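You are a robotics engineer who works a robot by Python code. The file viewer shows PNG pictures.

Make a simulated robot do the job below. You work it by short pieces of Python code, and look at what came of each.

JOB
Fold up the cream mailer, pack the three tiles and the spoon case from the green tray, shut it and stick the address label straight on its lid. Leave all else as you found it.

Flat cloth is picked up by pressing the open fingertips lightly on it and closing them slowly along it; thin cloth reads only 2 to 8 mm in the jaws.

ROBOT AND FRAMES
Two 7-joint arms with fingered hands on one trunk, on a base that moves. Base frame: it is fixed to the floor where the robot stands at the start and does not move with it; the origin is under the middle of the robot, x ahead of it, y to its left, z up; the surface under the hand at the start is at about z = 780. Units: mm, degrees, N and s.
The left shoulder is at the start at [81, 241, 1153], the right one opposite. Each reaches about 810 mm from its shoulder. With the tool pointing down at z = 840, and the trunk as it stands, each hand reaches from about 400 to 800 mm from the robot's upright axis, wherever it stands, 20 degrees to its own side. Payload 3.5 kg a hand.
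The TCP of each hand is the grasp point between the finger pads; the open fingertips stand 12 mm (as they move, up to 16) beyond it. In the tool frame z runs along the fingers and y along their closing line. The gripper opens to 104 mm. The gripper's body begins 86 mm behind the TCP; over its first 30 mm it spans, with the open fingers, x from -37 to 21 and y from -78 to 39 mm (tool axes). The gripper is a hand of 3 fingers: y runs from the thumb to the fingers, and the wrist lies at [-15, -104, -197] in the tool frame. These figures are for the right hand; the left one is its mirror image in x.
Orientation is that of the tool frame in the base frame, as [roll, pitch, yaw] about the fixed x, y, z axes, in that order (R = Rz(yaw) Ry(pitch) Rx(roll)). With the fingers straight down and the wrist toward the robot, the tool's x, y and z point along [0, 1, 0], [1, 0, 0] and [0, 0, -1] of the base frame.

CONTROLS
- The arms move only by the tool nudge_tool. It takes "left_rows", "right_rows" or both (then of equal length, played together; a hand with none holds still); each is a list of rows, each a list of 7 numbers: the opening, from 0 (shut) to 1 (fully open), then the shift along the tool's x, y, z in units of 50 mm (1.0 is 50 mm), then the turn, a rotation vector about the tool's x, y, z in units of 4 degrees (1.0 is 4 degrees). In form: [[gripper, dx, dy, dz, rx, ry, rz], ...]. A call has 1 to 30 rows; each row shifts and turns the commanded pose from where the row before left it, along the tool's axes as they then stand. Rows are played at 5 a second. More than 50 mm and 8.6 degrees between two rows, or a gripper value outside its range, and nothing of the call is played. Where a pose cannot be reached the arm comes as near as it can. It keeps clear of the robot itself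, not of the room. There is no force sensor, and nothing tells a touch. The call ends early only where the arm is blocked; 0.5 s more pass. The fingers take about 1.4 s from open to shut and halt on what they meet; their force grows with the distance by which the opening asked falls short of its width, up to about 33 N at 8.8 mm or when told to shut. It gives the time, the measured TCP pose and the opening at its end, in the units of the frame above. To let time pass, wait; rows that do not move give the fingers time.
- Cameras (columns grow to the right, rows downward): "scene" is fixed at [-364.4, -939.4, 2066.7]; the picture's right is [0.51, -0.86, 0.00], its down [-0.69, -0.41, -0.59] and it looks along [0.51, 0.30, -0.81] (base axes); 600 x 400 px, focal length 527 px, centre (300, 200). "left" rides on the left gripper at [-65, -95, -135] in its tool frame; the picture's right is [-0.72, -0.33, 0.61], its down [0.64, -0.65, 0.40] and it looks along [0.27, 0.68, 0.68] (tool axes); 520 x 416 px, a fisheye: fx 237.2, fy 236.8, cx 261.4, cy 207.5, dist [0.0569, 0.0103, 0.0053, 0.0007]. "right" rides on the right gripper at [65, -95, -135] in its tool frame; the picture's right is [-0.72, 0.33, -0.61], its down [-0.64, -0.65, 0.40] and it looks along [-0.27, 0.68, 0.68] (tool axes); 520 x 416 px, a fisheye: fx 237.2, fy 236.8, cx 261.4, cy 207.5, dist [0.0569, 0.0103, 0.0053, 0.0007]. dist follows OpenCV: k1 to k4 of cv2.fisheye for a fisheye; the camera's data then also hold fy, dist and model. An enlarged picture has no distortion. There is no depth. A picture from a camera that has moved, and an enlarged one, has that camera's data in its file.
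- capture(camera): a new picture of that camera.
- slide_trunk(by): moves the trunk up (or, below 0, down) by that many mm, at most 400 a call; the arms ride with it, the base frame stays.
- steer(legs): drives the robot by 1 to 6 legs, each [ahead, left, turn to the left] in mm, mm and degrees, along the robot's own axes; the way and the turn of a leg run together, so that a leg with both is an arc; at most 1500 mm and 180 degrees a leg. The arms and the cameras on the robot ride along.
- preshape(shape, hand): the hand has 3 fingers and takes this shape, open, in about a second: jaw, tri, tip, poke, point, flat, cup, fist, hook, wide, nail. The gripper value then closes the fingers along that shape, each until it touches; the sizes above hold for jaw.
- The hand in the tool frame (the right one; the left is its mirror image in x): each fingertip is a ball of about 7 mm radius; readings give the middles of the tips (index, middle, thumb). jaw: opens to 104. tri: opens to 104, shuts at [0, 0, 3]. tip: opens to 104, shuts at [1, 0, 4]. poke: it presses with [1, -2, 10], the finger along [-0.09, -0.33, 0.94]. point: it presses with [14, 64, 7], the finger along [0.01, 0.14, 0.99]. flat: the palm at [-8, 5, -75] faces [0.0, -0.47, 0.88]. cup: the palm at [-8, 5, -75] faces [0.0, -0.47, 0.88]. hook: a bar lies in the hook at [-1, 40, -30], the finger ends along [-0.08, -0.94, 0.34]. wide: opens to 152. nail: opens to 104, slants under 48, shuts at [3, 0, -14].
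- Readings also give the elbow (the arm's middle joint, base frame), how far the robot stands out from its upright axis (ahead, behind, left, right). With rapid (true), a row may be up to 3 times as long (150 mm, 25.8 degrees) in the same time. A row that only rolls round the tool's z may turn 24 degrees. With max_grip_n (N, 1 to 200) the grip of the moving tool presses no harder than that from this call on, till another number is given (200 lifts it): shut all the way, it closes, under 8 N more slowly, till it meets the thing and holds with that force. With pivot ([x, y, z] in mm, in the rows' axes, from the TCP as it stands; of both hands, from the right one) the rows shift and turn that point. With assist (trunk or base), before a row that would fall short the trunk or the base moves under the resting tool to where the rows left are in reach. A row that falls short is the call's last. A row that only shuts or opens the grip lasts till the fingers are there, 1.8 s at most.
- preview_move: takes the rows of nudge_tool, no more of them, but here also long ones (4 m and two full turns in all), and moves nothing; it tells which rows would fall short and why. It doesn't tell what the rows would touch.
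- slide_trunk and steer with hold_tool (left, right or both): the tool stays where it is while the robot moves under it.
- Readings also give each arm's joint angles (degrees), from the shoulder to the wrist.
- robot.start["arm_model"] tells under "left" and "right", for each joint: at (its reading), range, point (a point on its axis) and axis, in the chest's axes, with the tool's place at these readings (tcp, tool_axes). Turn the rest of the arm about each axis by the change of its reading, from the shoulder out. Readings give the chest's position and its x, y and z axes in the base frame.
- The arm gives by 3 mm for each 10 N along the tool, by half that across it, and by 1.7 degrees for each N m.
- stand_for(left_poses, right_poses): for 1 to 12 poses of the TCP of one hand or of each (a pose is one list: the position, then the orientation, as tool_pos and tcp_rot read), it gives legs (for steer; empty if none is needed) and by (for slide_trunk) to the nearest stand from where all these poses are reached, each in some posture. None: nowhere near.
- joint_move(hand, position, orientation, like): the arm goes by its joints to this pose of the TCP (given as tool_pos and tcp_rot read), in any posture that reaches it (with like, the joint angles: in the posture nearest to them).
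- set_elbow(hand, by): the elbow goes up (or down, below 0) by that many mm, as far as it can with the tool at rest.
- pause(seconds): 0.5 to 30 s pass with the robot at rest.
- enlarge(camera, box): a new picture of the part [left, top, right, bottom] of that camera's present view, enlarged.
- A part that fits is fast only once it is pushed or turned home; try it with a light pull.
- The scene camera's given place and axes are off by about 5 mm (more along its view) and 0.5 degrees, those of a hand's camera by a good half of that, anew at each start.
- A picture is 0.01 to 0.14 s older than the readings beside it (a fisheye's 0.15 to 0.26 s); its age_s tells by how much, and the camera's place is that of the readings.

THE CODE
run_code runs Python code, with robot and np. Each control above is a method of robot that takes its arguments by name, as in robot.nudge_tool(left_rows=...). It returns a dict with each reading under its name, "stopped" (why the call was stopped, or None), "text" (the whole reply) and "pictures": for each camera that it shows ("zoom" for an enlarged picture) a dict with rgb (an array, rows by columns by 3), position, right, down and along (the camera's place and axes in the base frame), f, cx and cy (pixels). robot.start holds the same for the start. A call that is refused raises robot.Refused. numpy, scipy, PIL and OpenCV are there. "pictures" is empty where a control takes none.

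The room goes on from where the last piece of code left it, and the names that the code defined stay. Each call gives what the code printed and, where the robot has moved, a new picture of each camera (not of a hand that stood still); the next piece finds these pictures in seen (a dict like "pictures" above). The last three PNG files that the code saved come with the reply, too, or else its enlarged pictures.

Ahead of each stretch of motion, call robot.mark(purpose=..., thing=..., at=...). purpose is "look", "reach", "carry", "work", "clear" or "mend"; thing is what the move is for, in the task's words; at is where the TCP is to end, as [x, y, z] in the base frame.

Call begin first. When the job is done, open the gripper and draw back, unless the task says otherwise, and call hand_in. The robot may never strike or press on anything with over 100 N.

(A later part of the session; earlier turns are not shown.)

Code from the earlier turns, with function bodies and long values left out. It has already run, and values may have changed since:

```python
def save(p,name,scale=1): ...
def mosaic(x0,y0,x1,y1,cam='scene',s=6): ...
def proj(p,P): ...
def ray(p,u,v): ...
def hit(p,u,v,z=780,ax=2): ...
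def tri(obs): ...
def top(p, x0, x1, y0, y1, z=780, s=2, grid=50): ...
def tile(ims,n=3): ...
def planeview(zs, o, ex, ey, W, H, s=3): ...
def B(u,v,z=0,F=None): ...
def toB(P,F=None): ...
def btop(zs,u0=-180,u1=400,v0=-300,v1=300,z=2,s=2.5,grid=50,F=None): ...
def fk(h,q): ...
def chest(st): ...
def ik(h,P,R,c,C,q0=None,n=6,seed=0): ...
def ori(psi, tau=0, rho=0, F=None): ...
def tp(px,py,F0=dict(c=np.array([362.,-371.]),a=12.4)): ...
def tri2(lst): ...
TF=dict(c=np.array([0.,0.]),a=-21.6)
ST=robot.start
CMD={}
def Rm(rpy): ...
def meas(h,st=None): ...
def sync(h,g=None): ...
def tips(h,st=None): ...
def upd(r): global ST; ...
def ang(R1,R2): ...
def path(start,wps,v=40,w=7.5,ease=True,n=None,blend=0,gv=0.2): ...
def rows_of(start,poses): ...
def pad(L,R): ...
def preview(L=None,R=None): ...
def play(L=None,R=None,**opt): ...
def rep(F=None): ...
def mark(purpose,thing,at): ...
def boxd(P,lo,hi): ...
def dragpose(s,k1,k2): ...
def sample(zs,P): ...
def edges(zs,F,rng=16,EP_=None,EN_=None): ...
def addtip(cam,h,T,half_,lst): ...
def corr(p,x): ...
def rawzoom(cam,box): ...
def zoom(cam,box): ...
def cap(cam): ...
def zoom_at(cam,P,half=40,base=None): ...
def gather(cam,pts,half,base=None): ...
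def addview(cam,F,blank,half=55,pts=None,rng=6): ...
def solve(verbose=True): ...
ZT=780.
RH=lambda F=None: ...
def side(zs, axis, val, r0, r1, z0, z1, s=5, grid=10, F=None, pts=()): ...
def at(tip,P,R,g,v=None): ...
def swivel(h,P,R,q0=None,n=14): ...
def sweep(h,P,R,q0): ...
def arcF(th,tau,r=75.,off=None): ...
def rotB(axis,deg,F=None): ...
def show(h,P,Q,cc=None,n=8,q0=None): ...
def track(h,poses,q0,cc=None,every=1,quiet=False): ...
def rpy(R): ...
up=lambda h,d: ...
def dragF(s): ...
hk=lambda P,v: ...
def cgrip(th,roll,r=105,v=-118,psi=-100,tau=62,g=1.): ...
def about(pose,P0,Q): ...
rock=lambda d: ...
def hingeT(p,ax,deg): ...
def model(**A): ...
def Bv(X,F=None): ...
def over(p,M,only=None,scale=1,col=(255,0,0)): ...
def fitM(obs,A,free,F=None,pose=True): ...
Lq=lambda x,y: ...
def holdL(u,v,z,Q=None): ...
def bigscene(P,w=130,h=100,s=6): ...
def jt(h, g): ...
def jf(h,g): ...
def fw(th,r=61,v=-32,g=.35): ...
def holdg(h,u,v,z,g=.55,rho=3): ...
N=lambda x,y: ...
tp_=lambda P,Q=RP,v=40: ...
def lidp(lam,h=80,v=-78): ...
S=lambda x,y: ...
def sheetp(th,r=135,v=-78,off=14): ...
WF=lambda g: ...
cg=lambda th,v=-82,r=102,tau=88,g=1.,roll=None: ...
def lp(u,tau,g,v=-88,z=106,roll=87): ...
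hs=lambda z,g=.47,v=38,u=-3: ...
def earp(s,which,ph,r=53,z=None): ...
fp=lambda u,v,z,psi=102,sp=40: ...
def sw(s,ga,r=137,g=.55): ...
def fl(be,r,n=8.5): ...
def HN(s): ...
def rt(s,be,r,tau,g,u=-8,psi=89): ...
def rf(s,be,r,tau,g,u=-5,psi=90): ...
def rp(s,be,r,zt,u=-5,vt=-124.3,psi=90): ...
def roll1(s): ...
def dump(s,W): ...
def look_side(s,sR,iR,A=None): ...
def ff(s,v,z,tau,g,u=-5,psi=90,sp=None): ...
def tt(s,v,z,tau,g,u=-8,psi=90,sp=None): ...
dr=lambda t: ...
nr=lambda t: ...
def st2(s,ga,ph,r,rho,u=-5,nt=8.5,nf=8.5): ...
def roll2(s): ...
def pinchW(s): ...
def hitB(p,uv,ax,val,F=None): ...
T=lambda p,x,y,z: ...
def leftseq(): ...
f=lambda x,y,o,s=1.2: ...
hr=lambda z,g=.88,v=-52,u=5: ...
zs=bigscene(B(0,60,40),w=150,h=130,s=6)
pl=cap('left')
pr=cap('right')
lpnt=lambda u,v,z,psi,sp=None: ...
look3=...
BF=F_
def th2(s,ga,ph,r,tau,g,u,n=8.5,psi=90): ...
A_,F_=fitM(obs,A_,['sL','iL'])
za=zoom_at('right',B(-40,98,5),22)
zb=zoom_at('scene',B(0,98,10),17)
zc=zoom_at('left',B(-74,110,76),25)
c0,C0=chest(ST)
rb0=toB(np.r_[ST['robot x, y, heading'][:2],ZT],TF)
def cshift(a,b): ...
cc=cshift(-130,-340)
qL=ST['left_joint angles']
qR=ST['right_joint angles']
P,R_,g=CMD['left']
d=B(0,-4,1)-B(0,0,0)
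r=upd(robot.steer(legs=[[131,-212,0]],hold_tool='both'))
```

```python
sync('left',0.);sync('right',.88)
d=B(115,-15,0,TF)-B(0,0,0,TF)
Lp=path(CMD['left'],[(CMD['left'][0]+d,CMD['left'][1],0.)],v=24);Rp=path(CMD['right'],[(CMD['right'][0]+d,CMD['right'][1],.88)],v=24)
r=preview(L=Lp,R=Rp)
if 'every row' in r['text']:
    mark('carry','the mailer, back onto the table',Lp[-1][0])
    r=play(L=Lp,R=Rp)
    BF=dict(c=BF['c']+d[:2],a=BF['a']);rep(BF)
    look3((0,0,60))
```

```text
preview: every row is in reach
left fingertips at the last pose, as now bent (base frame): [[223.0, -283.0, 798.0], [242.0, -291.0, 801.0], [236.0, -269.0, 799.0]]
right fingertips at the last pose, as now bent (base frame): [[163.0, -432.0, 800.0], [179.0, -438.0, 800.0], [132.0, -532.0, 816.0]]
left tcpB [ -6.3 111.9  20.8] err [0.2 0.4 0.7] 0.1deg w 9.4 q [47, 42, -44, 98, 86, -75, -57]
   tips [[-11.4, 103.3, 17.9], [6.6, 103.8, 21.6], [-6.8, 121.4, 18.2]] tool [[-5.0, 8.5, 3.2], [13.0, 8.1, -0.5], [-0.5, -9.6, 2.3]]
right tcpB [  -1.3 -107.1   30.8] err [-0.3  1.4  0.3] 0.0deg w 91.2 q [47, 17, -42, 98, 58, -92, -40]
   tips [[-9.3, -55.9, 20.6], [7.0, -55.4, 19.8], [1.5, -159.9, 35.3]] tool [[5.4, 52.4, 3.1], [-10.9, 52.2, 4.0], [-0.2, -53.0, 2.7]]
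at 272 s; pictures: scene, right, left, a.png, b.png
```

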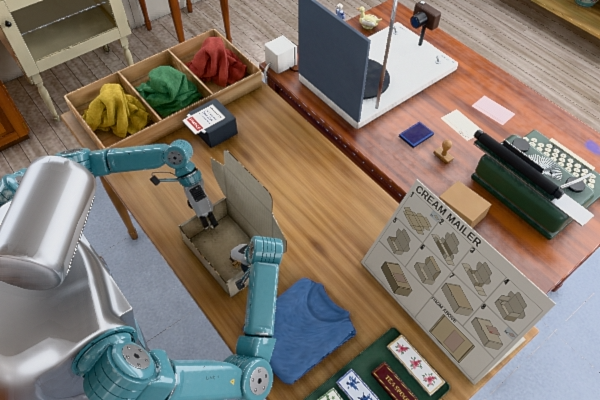

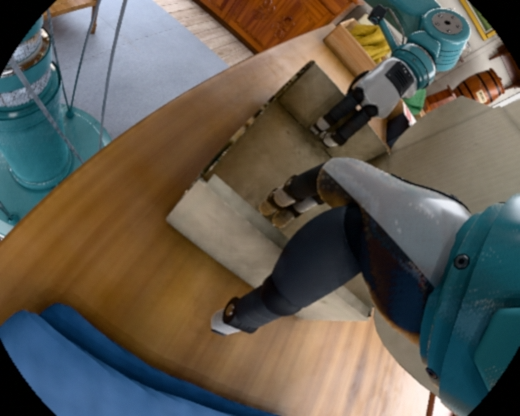

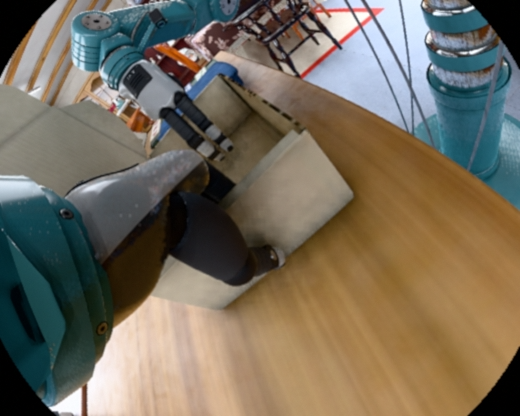

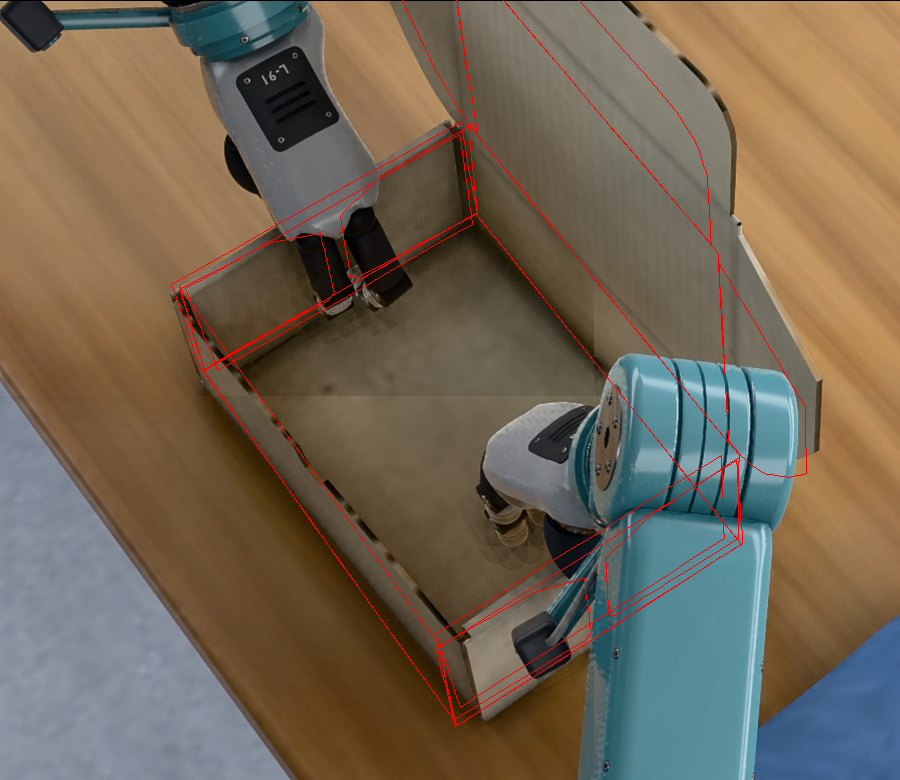

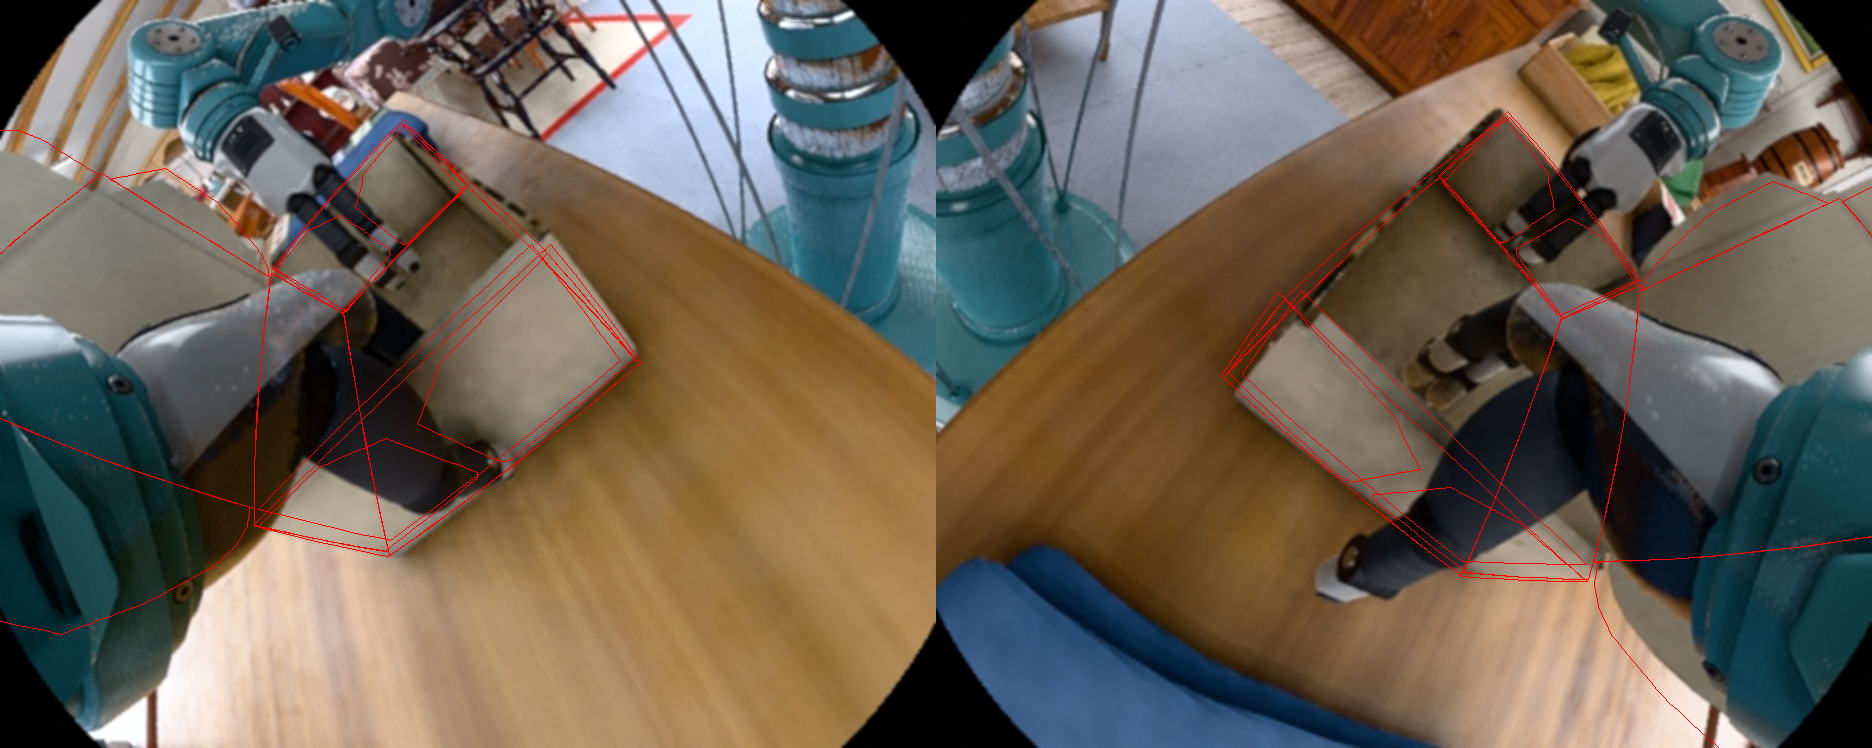

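```python
obs=[(zs,'sL',1,f(172,295,0,1)),(zs,'sL',2,f(450,120,0,1)),(zs,'sL',0,f(200,378,0,1)),(zs,'sR',0,f(483,718,0,1)),(zs,'sR',1,f(467,642,0,1)),(zs,'wR',6,f(819,380,0,1)),(zs,'wR',5,f(817,450,0,1)),(zs,'lid',1,f(738,220,0,1)),
(pl,'sL',0,f(637,353,0,1.8)),(pl,'sL',3,f(402,555,0,1.8)),(pl,'sL',1,f(552,233,0,1.8)),(pr,'sR',0,f(1235,394,936,1.8)),(pr,'sR',1,f(1296,320,936,1.8)),(pr,'sR',2,f(1603,577,936,1.8)),(pr,'wL',6,f(1757,173,936,1.8))]
A_,F_=fitM(obs,dict(A_,back=90,lid=0),['lid','wR','wL'])
BF=F_;print(toB(np.r_[F_['c'],ZT],TF),F_['a']-TF['a']);rep(BF)
M=model(**A_);save(over(zs,M),'a.png');save(tile([over(pl,M,scale=1.8),over(pr,M,scale=1.8)],2),'b.png')
def wingp(s,w,r=46,h=58,g=.6,du=0.,tau=-35):
    hn=HN(s);t=np.radians(w);de=np.interp(w,[0,60,90,130],[-2,0,8,38])
    tip=np.array([-6.2*s,7.5+51*g,3.8])
    return at(tip,B(78+du-r*np.sin(t)+9*np.cos(t),s*(105.2+r*np.cos(t)+9*np.sin(t)),77+h),ori(-s*(90-de),tau),g)
def ip(s,u,v,z,psi,tau,g,sp=None): return at(np.array([-6.2*s,7.5+51*g,3.8]),B(u,s*v,z),ori(-s*psi,tau),g,sp)
track('left',[ip(1,-10,88,100,90,-5,.4),ip(1,30,170,130,90,-30,.6),ip(1,100,195,135,92,-35,.6)]+[wingp(1,w) for w in (-8,30,60,90,130)],ST['left_joint angles'])
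```

```text
pose [4. 1.] 3.5 {'front': 91, 'back': 90, 'lid': -4.3, 'efR': 89, 'ebR': 89, 'sR': 90, 'iR': 180, 'efL': 90, 'ebL': 90, 'wL': 4.5, 'wR': 7.2, 'sL': 90, 'iL': 180} res [1.1 1.3 0.9 0.9 1.9 0.8 0.8 2.1 1.8 5.2 0.4 2.  2.2 1.  5.6]
[ 326.43209476 -284.47206226    0.        ] 1.8693779869569447
left tcpB [ -3.6 111.3  20.8] err [0.2 0.4 0.7] 0.1deg w 9.4 q [47, 42, -44, 98, 86, -75, -57]
   tips [[-9.1, 103.0, 17.9], [8.9, 102.4, 21.6], [-3.5, 120.8, 18.2]] tool [[-5.0, 8.5, 3.2], [13.0, 8.1, -0.5], [-0.5, -9.6, 2.3]]
right tcpB [ -11.9 -107.6   30.8] err [-0.2  1.4  0.3] 0.0deg w 91.2 q [47, 17, -42, 98, 58, -92, -40]
   tips [[-16.7, -56.0, 20.6], [-0.4, -56.5, 19.8], [-12.2, -160.4, 35.3]] tool [[5.4, 52.4, 3.1], [-10.9, 52.2, 4.0], [-0.2, -53.0, 2.7]]
0 [51, 46, -39, 105, 92, -79, -47] 0.0 [106. 106. 218.]
1 [44, 45, -20, 77, 116, -88, -79] 0.0 [ 87. 109. 203.]
2 [69, 32, -27, 29, 110, -104, -99] 0.1 [182.  51. 258.]
3 [60, 33, -25, 48, 112, -96, -89] 0.0 [161.  54. 225.]
4 [51, 38, -22, 64, 115, -92, -83] 0.0 [124.  78. 203.]
5 [45, 40, -20, 75, 116, -87, -79] 0.0 [100.  88. 191.]
6 [34, 43, -16, 90, 113, -74, -70] 0.0 [ 62. 100. 175.]
7 [11, 32, -2, 121, 74, -54, -35] 0.0 [-23.  59. 114.]
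at 272 s; pictures: a.png, b.png
```

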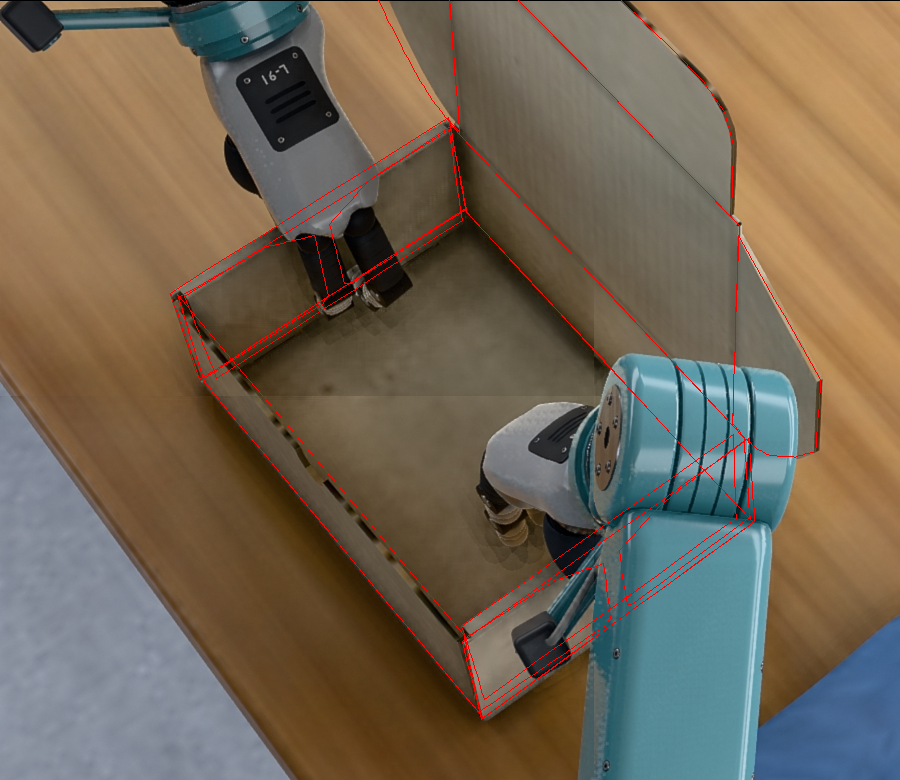

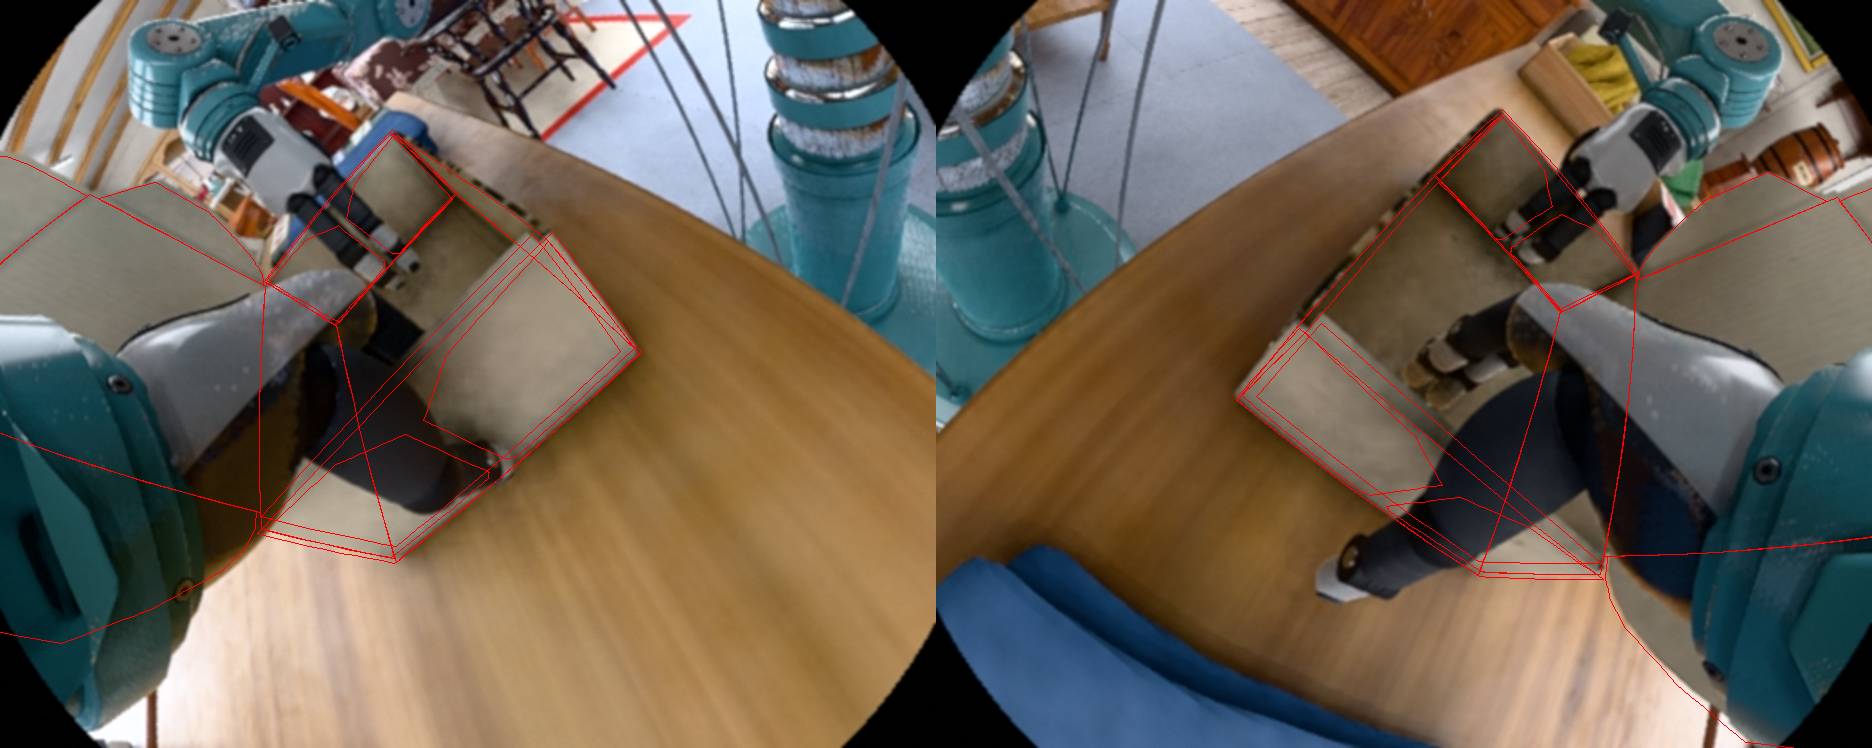

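```python
hr=lambda z,g=.95,v=-42,u=0:ff(-1,v,z,8,g,u)
Rp=path(CMD['right'],[hr(14)+(15,),hr(0)+(6,)],ease=False)
mark('reach','floor of the mailer, to hold it',hr(0)[0])
P,R_,g=CMD['left']
Lp=[(P,R_,0.)]*(len(Rp)-1)+[(P,R_,.14)]
W=[(P+[0,0,4],R_,.3),(P+[0,0,40],R_,.42),ip(1,-10,86,100,90,-8,.45,35),ip(1,12,140,128,86,-22,.55,35),ip(1,55,190,135,84,-32,.6,35),ip(1,94,187,135,86,-35,.6,30),ip(1,100,160,135,91,-35,.6,22)]
Lp+=path(Lp[-1],W,v=30,gv=.14,blend=.4)
r=preview(L=Lp,R=Rp)
if 'every row' in r['text']:
    mark('reach','left wing of the lid',W[-1][0])
    r=play(L=Lp,R=Rp);rep(BF)
    look3((30,40,100))
```

```text
preview: every row is in reach
left fingertips at the last pose, as now bent (base frame): [[356.0, -244.0, 899.0], [374.0, -248.0, 902.0], [367.0, -231.0, 890.0]]
right fingertips at the last pose, as now bent (base frame): [[175.0, -423.0, 781.0], [191.0, -429.0, 781.0], [145.0, -524.0, 797.0]]
left tcpB [104.1 194.  117.3] err [-2.7  0.7  1. ] 0.1deg w 63.0 q [63, 33, -28, 43, 114, -97, -92]
   tips [[96.9, 160.7, 135.7], [114.2, 160.0, 135.5], [105.2, 224.0, 92.5]] tool [[-6.6, 37.9, 4.1], [10.7, 38.1, 4.5], [0.5, -38.8, 3.1]]
right tcpB [ -1.5 -95.6  20.1] err [1.  1.3 8.6] 1.7deg w 96.5 q [47, 15, -42, 94, 58, -89, -43]
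   tips [[-7.2, -40.5, 9.8], [10.2, -36.4, 10.2], [-1.6, -151.9, 23.9]] tool [[5.9, 55.9, 3.9], [-11.5, 59.9, 3.3], [0.0, -56.4, 2.6]]
at 276 s; pictures: scene, right, left, a.png, b.png
```

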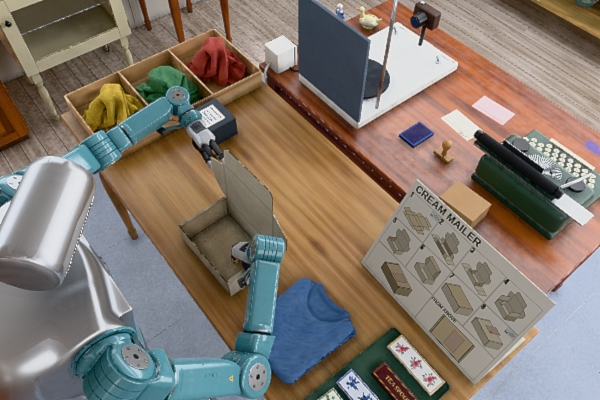

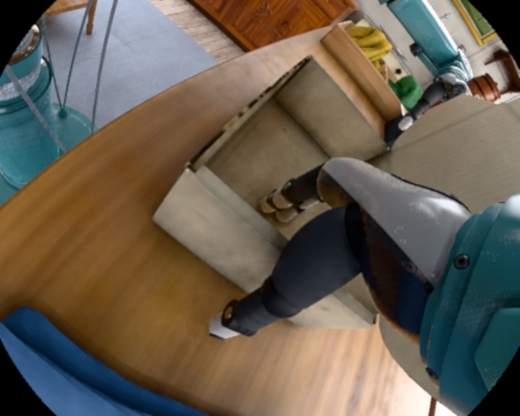

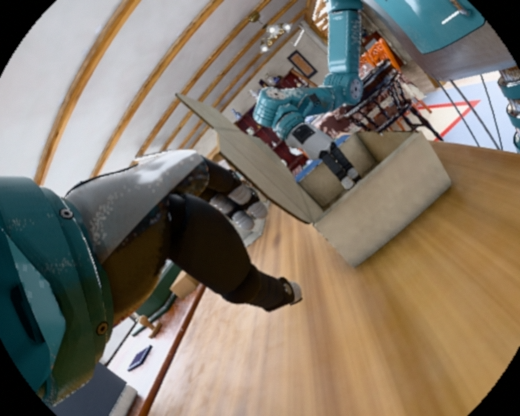

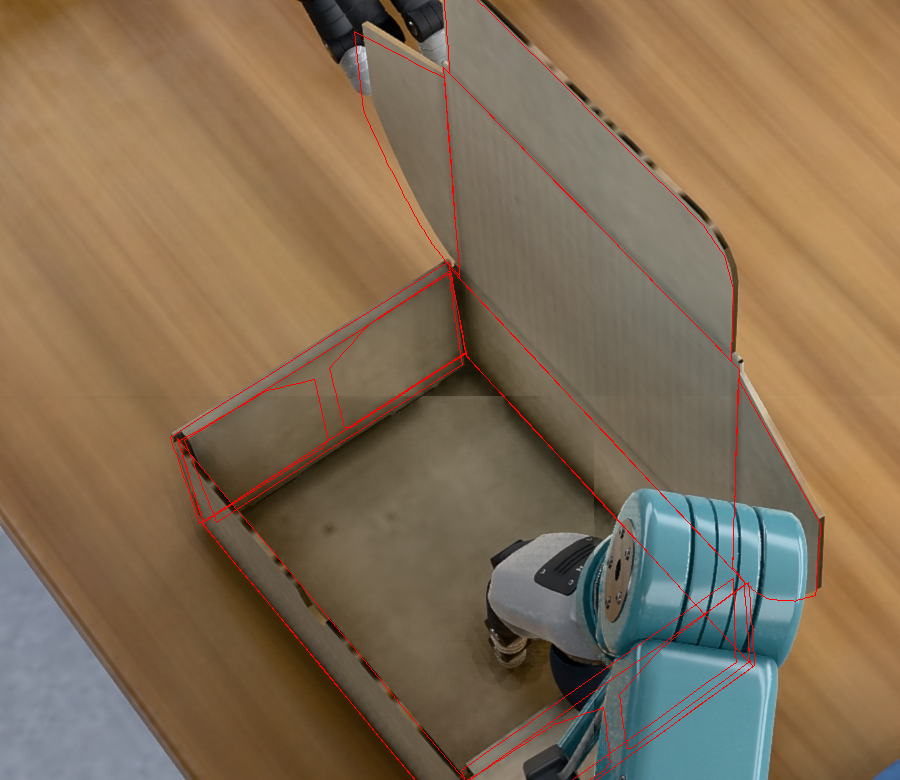

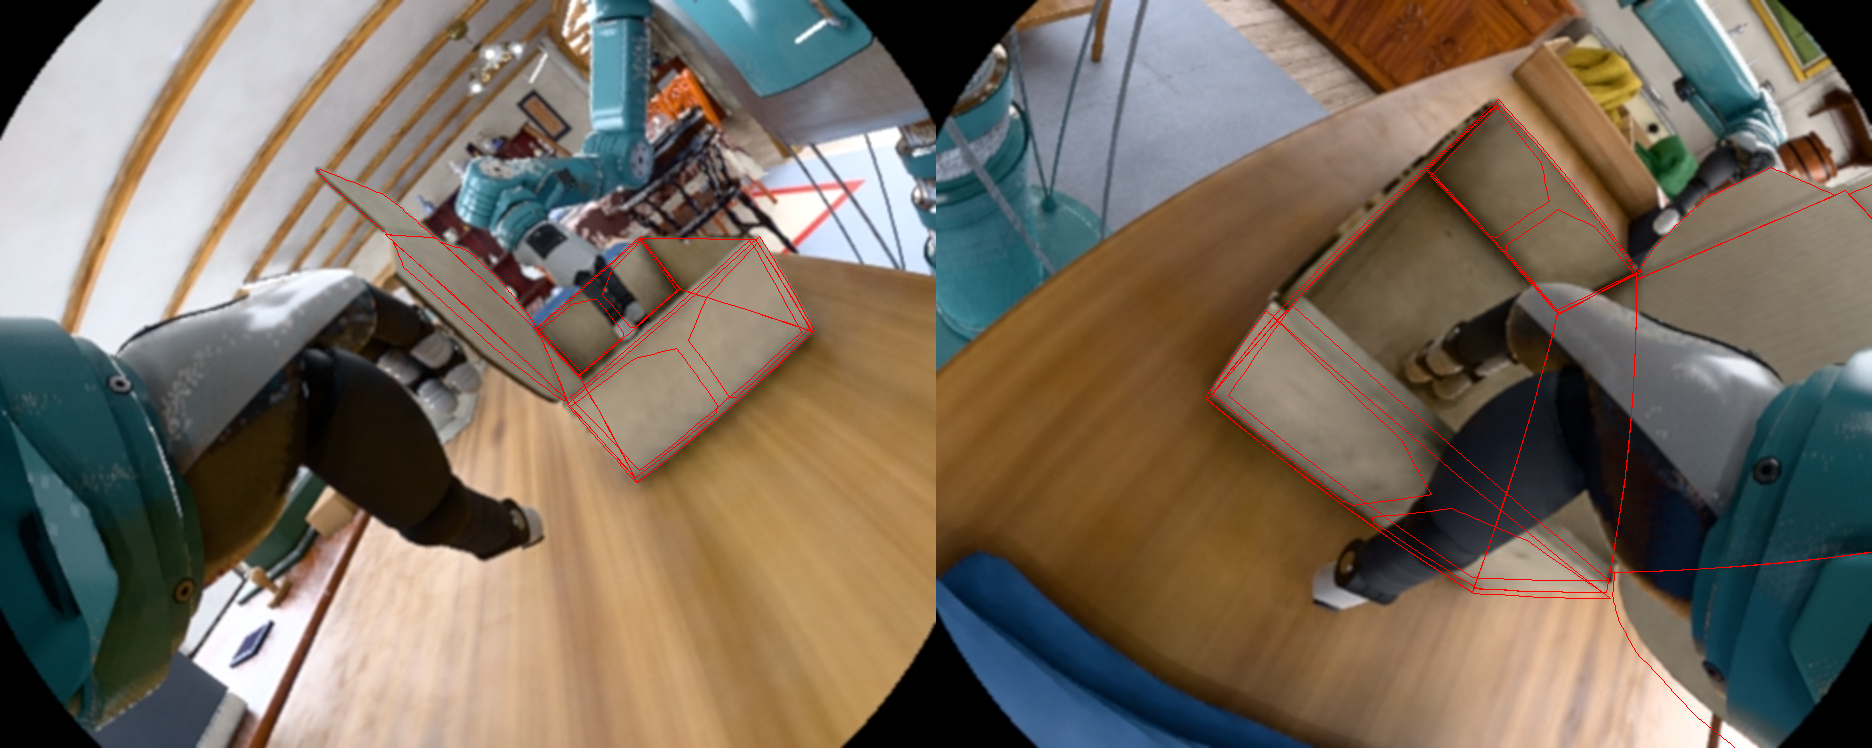

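```python
W=[wingp(1,w,du=2) for w in (-3,10,25,40,52,62)]
Lp=path(CMD['left'],W,v=13,w=6,blend=.3)
mark('work','left wing of the lid',W[-1][0])
r=play(L=Lp);rep(BF)
A_.update(wL=62,lid=0)
look3((30,40,100))
```

```text
left tcpB [ 50.1 170.5 118.2] err [0.6 2.3 1.9] 0.4deg w 61.9 q [45, 42, -24, 75, 119, -84, -79]
   tips [[44.4, 140.3, 135.6], [61.3, 136.8, 136.2], [50.2, 200.6, 93.6]] tool [[-6.1, 34.7, 2.8], [10.7, 38.1, 4.5], [0.5, -38.8, 3.1]]
right tcpB [ -2.1 -93.4  20.4] err [0.4 3.5 8.9] 1.6deg w 95.1 q [47, 15, -42, 94, 58, -89, -42]
   tips [[-7.8, -38.3, 10.1], [9.2, -37.5, 10.9], [-2.2, -149.8, 24.2]] tool [[5.9, 55.9, 3.9], [-11.1, 56.7, 3.2], [0.0, -56.4, 2.6]]
at 278 s; pictures: scene, left, a.png, b.png
```

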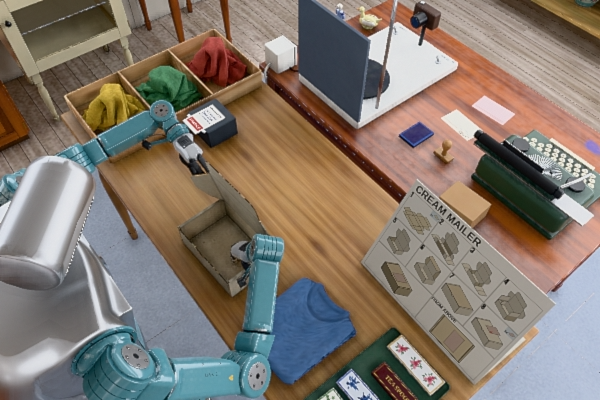

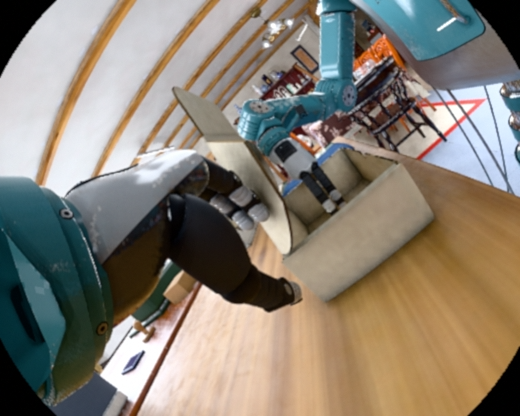

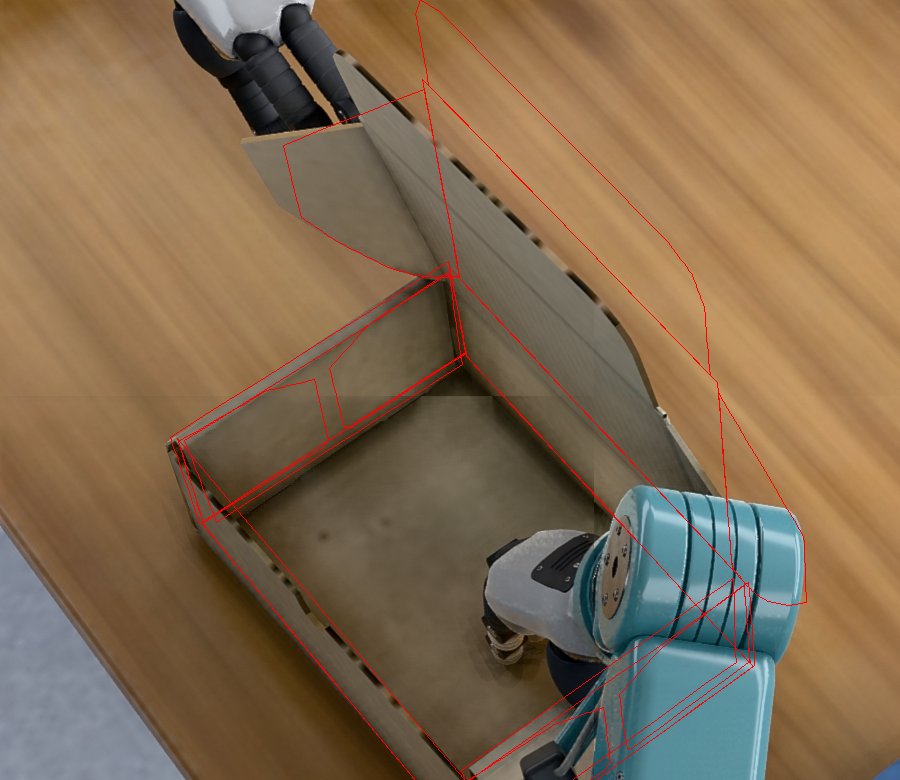

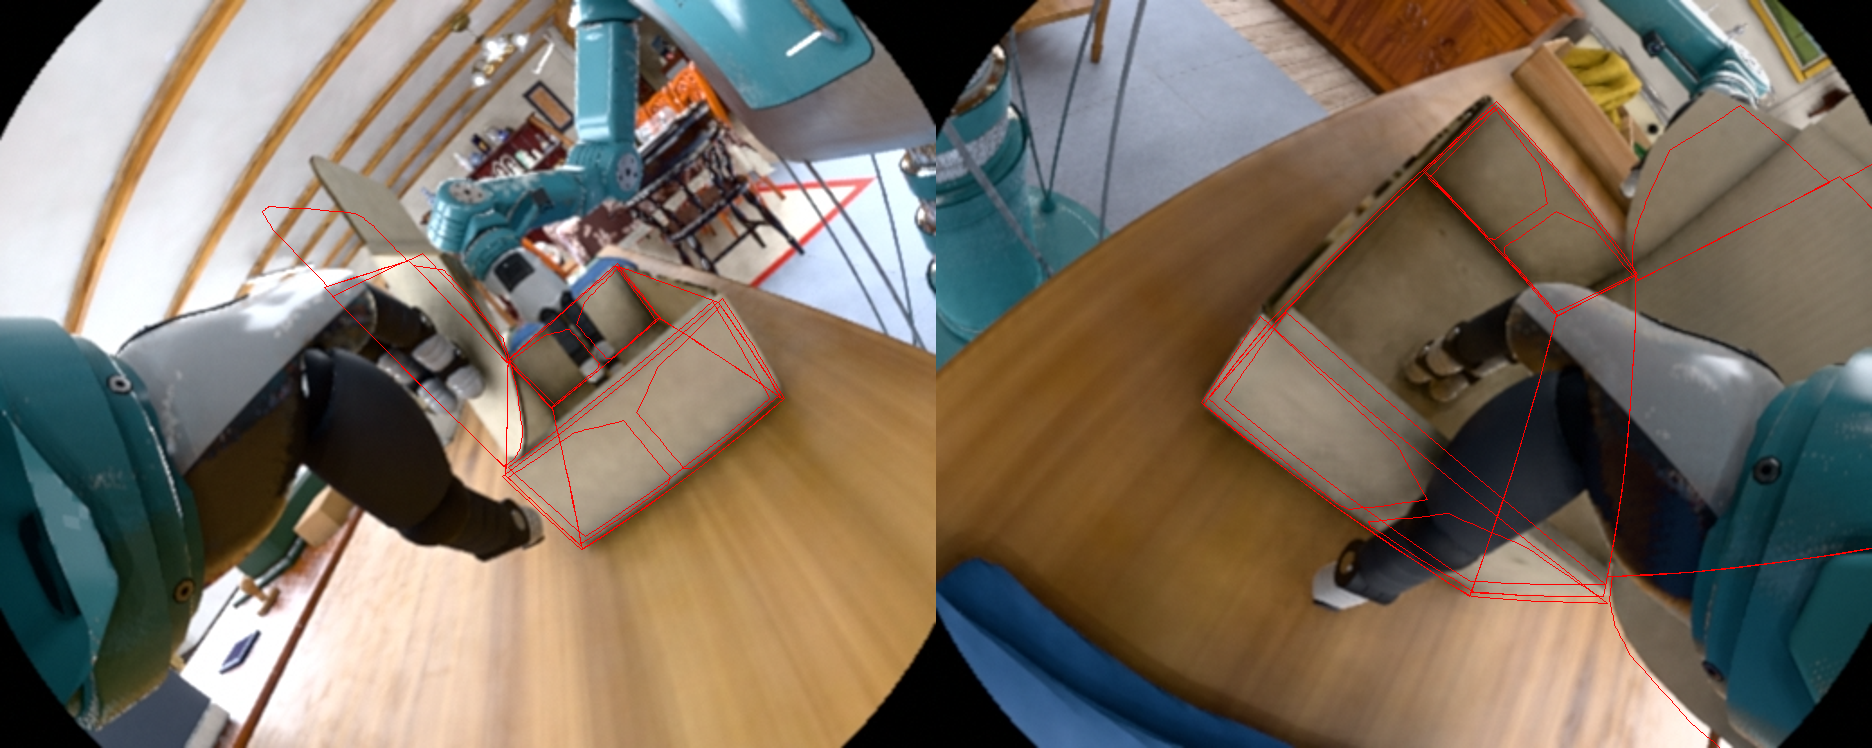

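```python
W=[wingp(1,w,du=du,r=r_) for w,du,r_ in ((74,-2,46),(86,-3,46),(100,-1,46),(112,2,46),(124,5,46))]
Lp=path(CMD['left'],W,v=13,w=7,blend=.3)
mark('work','left wing of the lid',W[-1][0])
r=play(L=Lp);rep(BF)
A_.update(wL=124,lid=-5)
look3((30,40,100))
```

```text
left tcpB [ 25.7 120.3 119.3] err [-0.9  2.1  3. ] 0.3deg w 64.4 q [20, 54, -21, 116, 94, -34, -41]
   tips [[40.7, 87.8, 138.1], [52.5, 99.5, 136.9], [8.4, 146.2, 94.0]] tool [[-5.5, 39.7, 5.0], [10.8, 36.4, 4.2], [-0.1, -40.0, 2.7]]
right tcpB [ -0.7 -94.9  21.3] err [1.8 1.9 9.8] 1.8deg w 96.7 q [47, 15, -42, 94, 58, -88, -42]
   tips [[-6.2, -39.8, 11.1], [12.1, -40.9, 10.9], [-0.9, -152.1, 25.4]] tool [[5.9, 55.9, 3.9], [-12.4, 54.9, 4.5], [-0.1, -57.3, 2.3]]
at 280 s; pictures: scene, left, a.png, b.png
```

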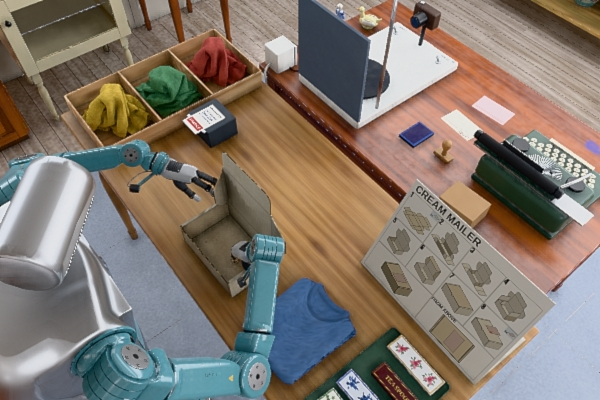

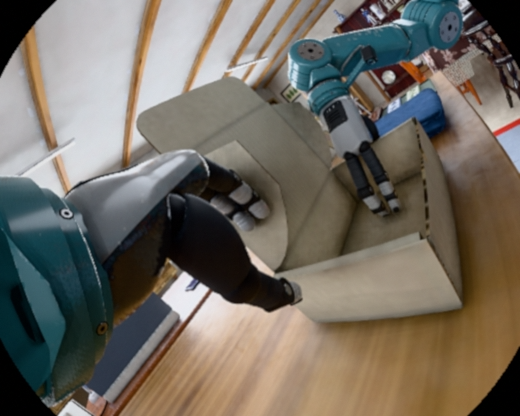

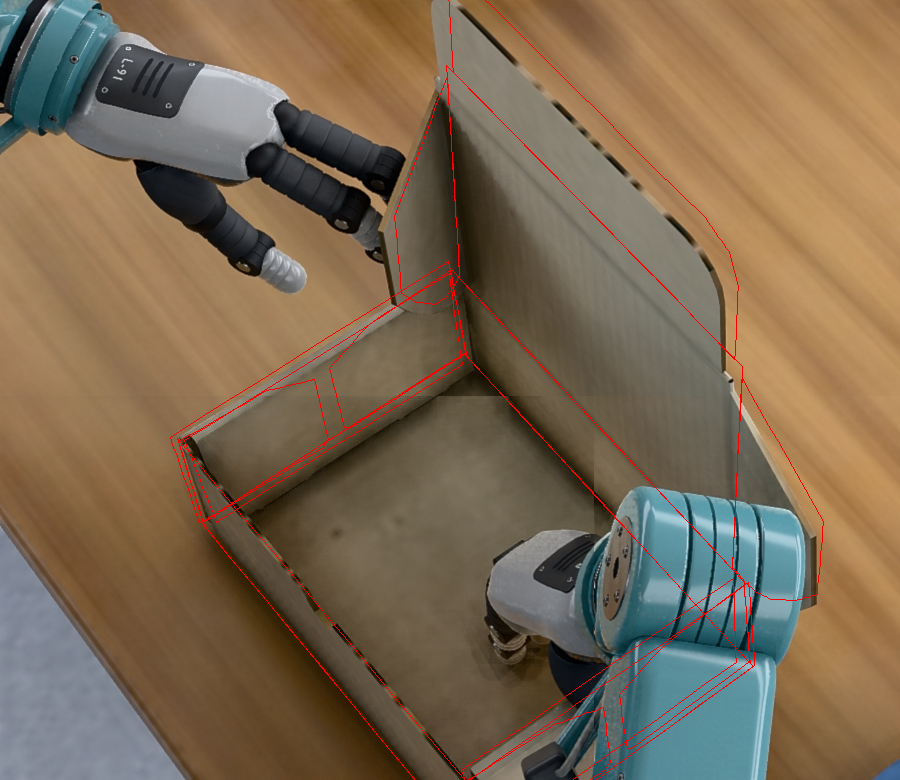

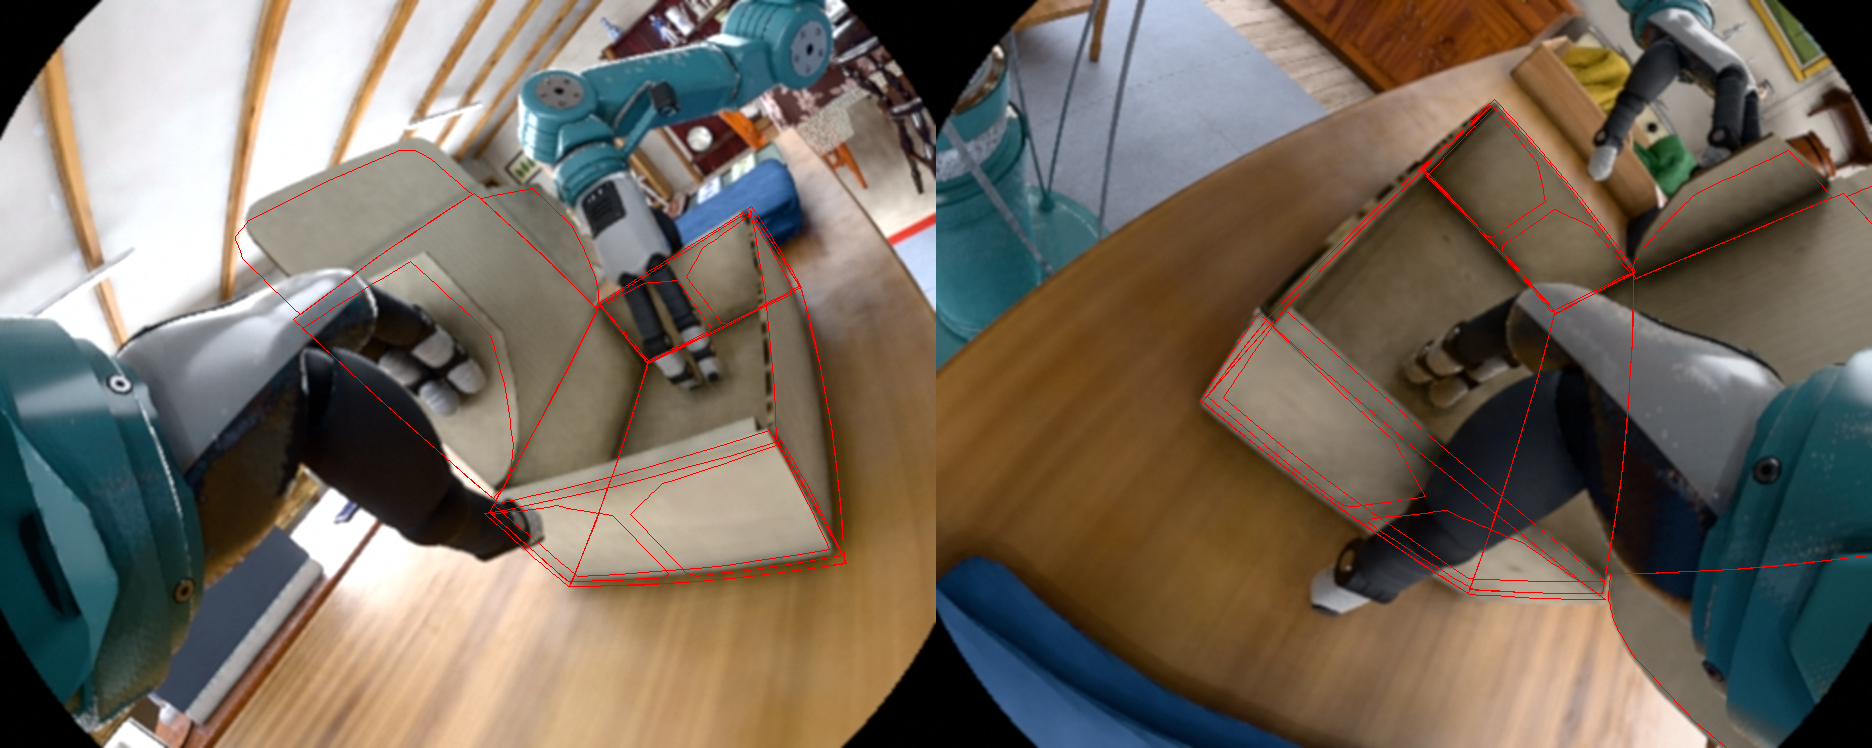

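```python
P,R_,g=CMD['left'];d=B(0,-20,-1)-B(0,0,0)
mark('work','left wing of the lid',P+d)
r=play(L=path(CMD['left'],[(P+d,R_,g)],v=8,ease=False));rep(BF)
A_.update(wL=142,lid=-6)
look3((30,40,100))
```

```text
left tcpB [ 26.5 100.9 118.1] err [-0.1  2.7  2.8] 0.2deg w 65.5 q [23, 53, -25, 117, 88, -32, -35]
   tips [[41.4, 68.4, 136.8], [54.3, 76.4, 138.1], [9.3, 126.9, 92.9]] tool [[-5.5, 39.7, 5.0], [9.7, 40.8, 4.3], [-0.1, -40.0, 2.7]]
right tcpB [ -0.8 -95.1  20.4] err [1.7 1.8 8.9] 1.6deg w 94.8 q [47, 15, -42, 94, 58, -89, -42]
   tips [[-6.2, -40.0, 10.0], [10.9, -40.0, 11.1], [-1.3, -151.3, 24.1]] tool [[5.9, 55.9, 3.9], [-11.3, 55.9, 3.0], [0.1, -56.3, 2.8]]
at 281 s; pictures: scene, left, a.png, b.png
```

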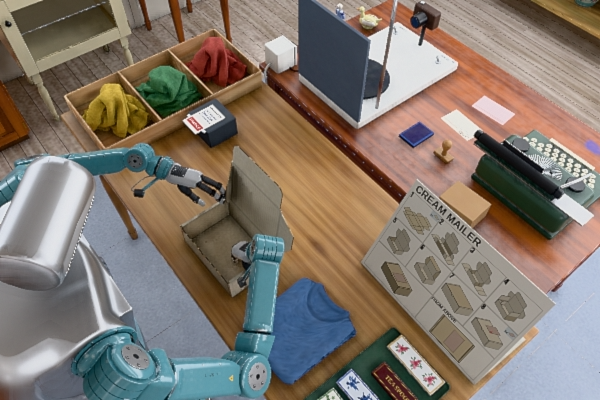

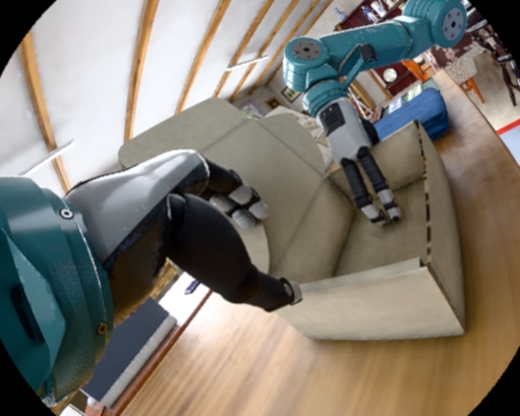

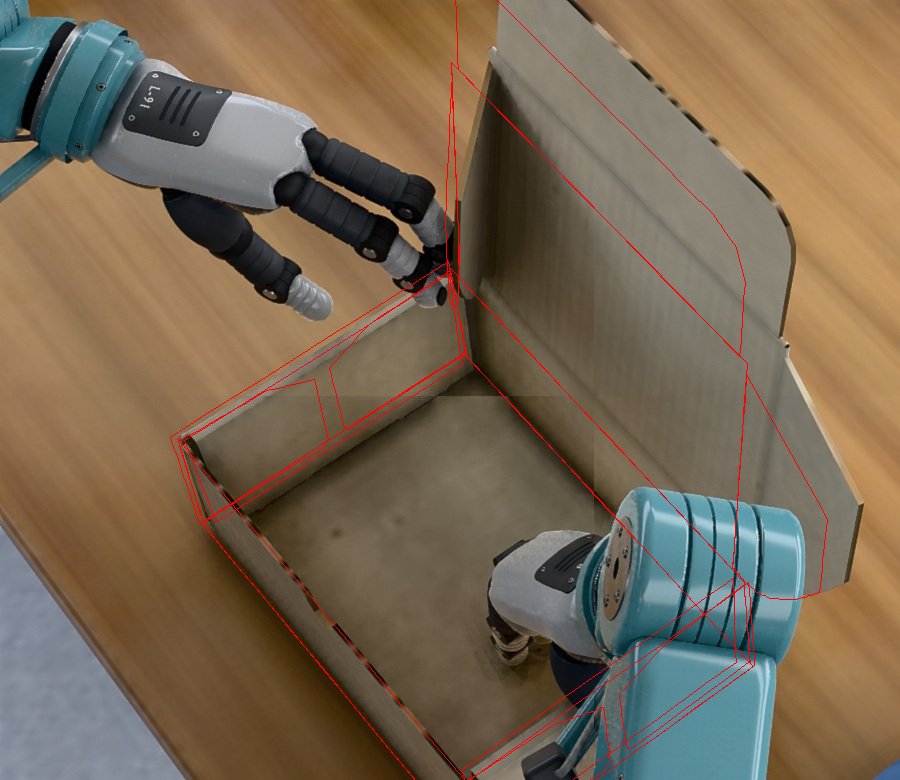

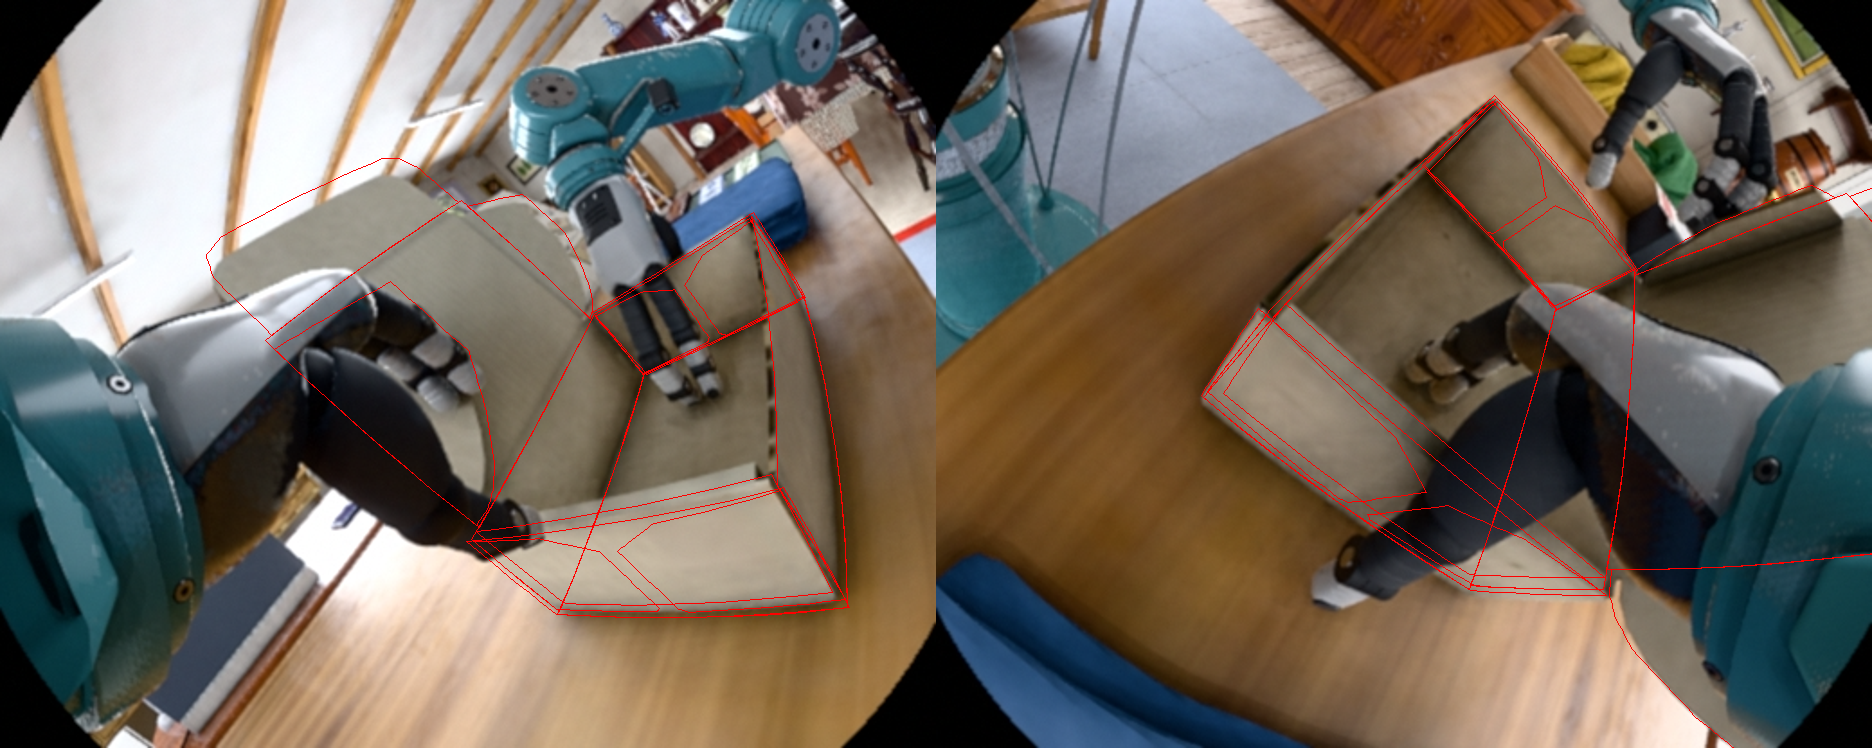

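```python
obs=[(zs,'lid',2,f(493,48,0,1)),(zs,'wL',6,f(457,202,0,1)),(zs,'wL',5,f(462,297,0,1)),(zs,'lid',1,f(786,343,0,1)),(zs,'wR',6,f(862,504,0,1)),(zs,'wR',5,f(848,581,0,1)),
(zs,'sL',1,f(180,440,0,1)),(zs,'sL',0,f(205,526,0,1)),(pl,'sL',0,f(839,600,0,1.8)),(pl,'sL',3,f(565,612,0,1.8)),(pl,'sL',1,f(771,477,0,1.8)),(pr,'sR',0,f(1201,400,936,1.8)),(pr,'sR',2,f(1608,600,936,1.8)),(pr,'wL',6,f(1793,187,936,1.8)),(pr,'wL',7,f(1843,222,936,1.8))]
A_,F_=fitM(obs,A_,['lid','wR','wL','back'])
M=model(**A_);print(M['wL'].round())
```

```text
pose [ 1.8 -2.8] 0.0 {'front': 91, 'back': 77.2, 'lid': 6.8, 'efR': 89, 'ebR': 89, 'sR': 90, 'iR': 180, 'efL': 90, 'ebL': 90, 'wL': 131.6, 'wR': 10.3, 'sL': 90, 'iL': 180} res [1.7 0.2 7.8 1.8 1.3 1.3 1.5 0.5 1.5 5.1 1.8 1.5 1.3 7.7 1.1]
[[ 94. 105.  77.]
 [ 86.  98.  79.]
 [ 79.  92.  85.]
 [ 72.  84.  95.]
 [ 60.  71. 120.]
 [ 52.  62. 145.]
 [ 57.  62. 198.]
 [108. 105. 216.]]
at 281 s; pictures: none, as the robot has not moved
```

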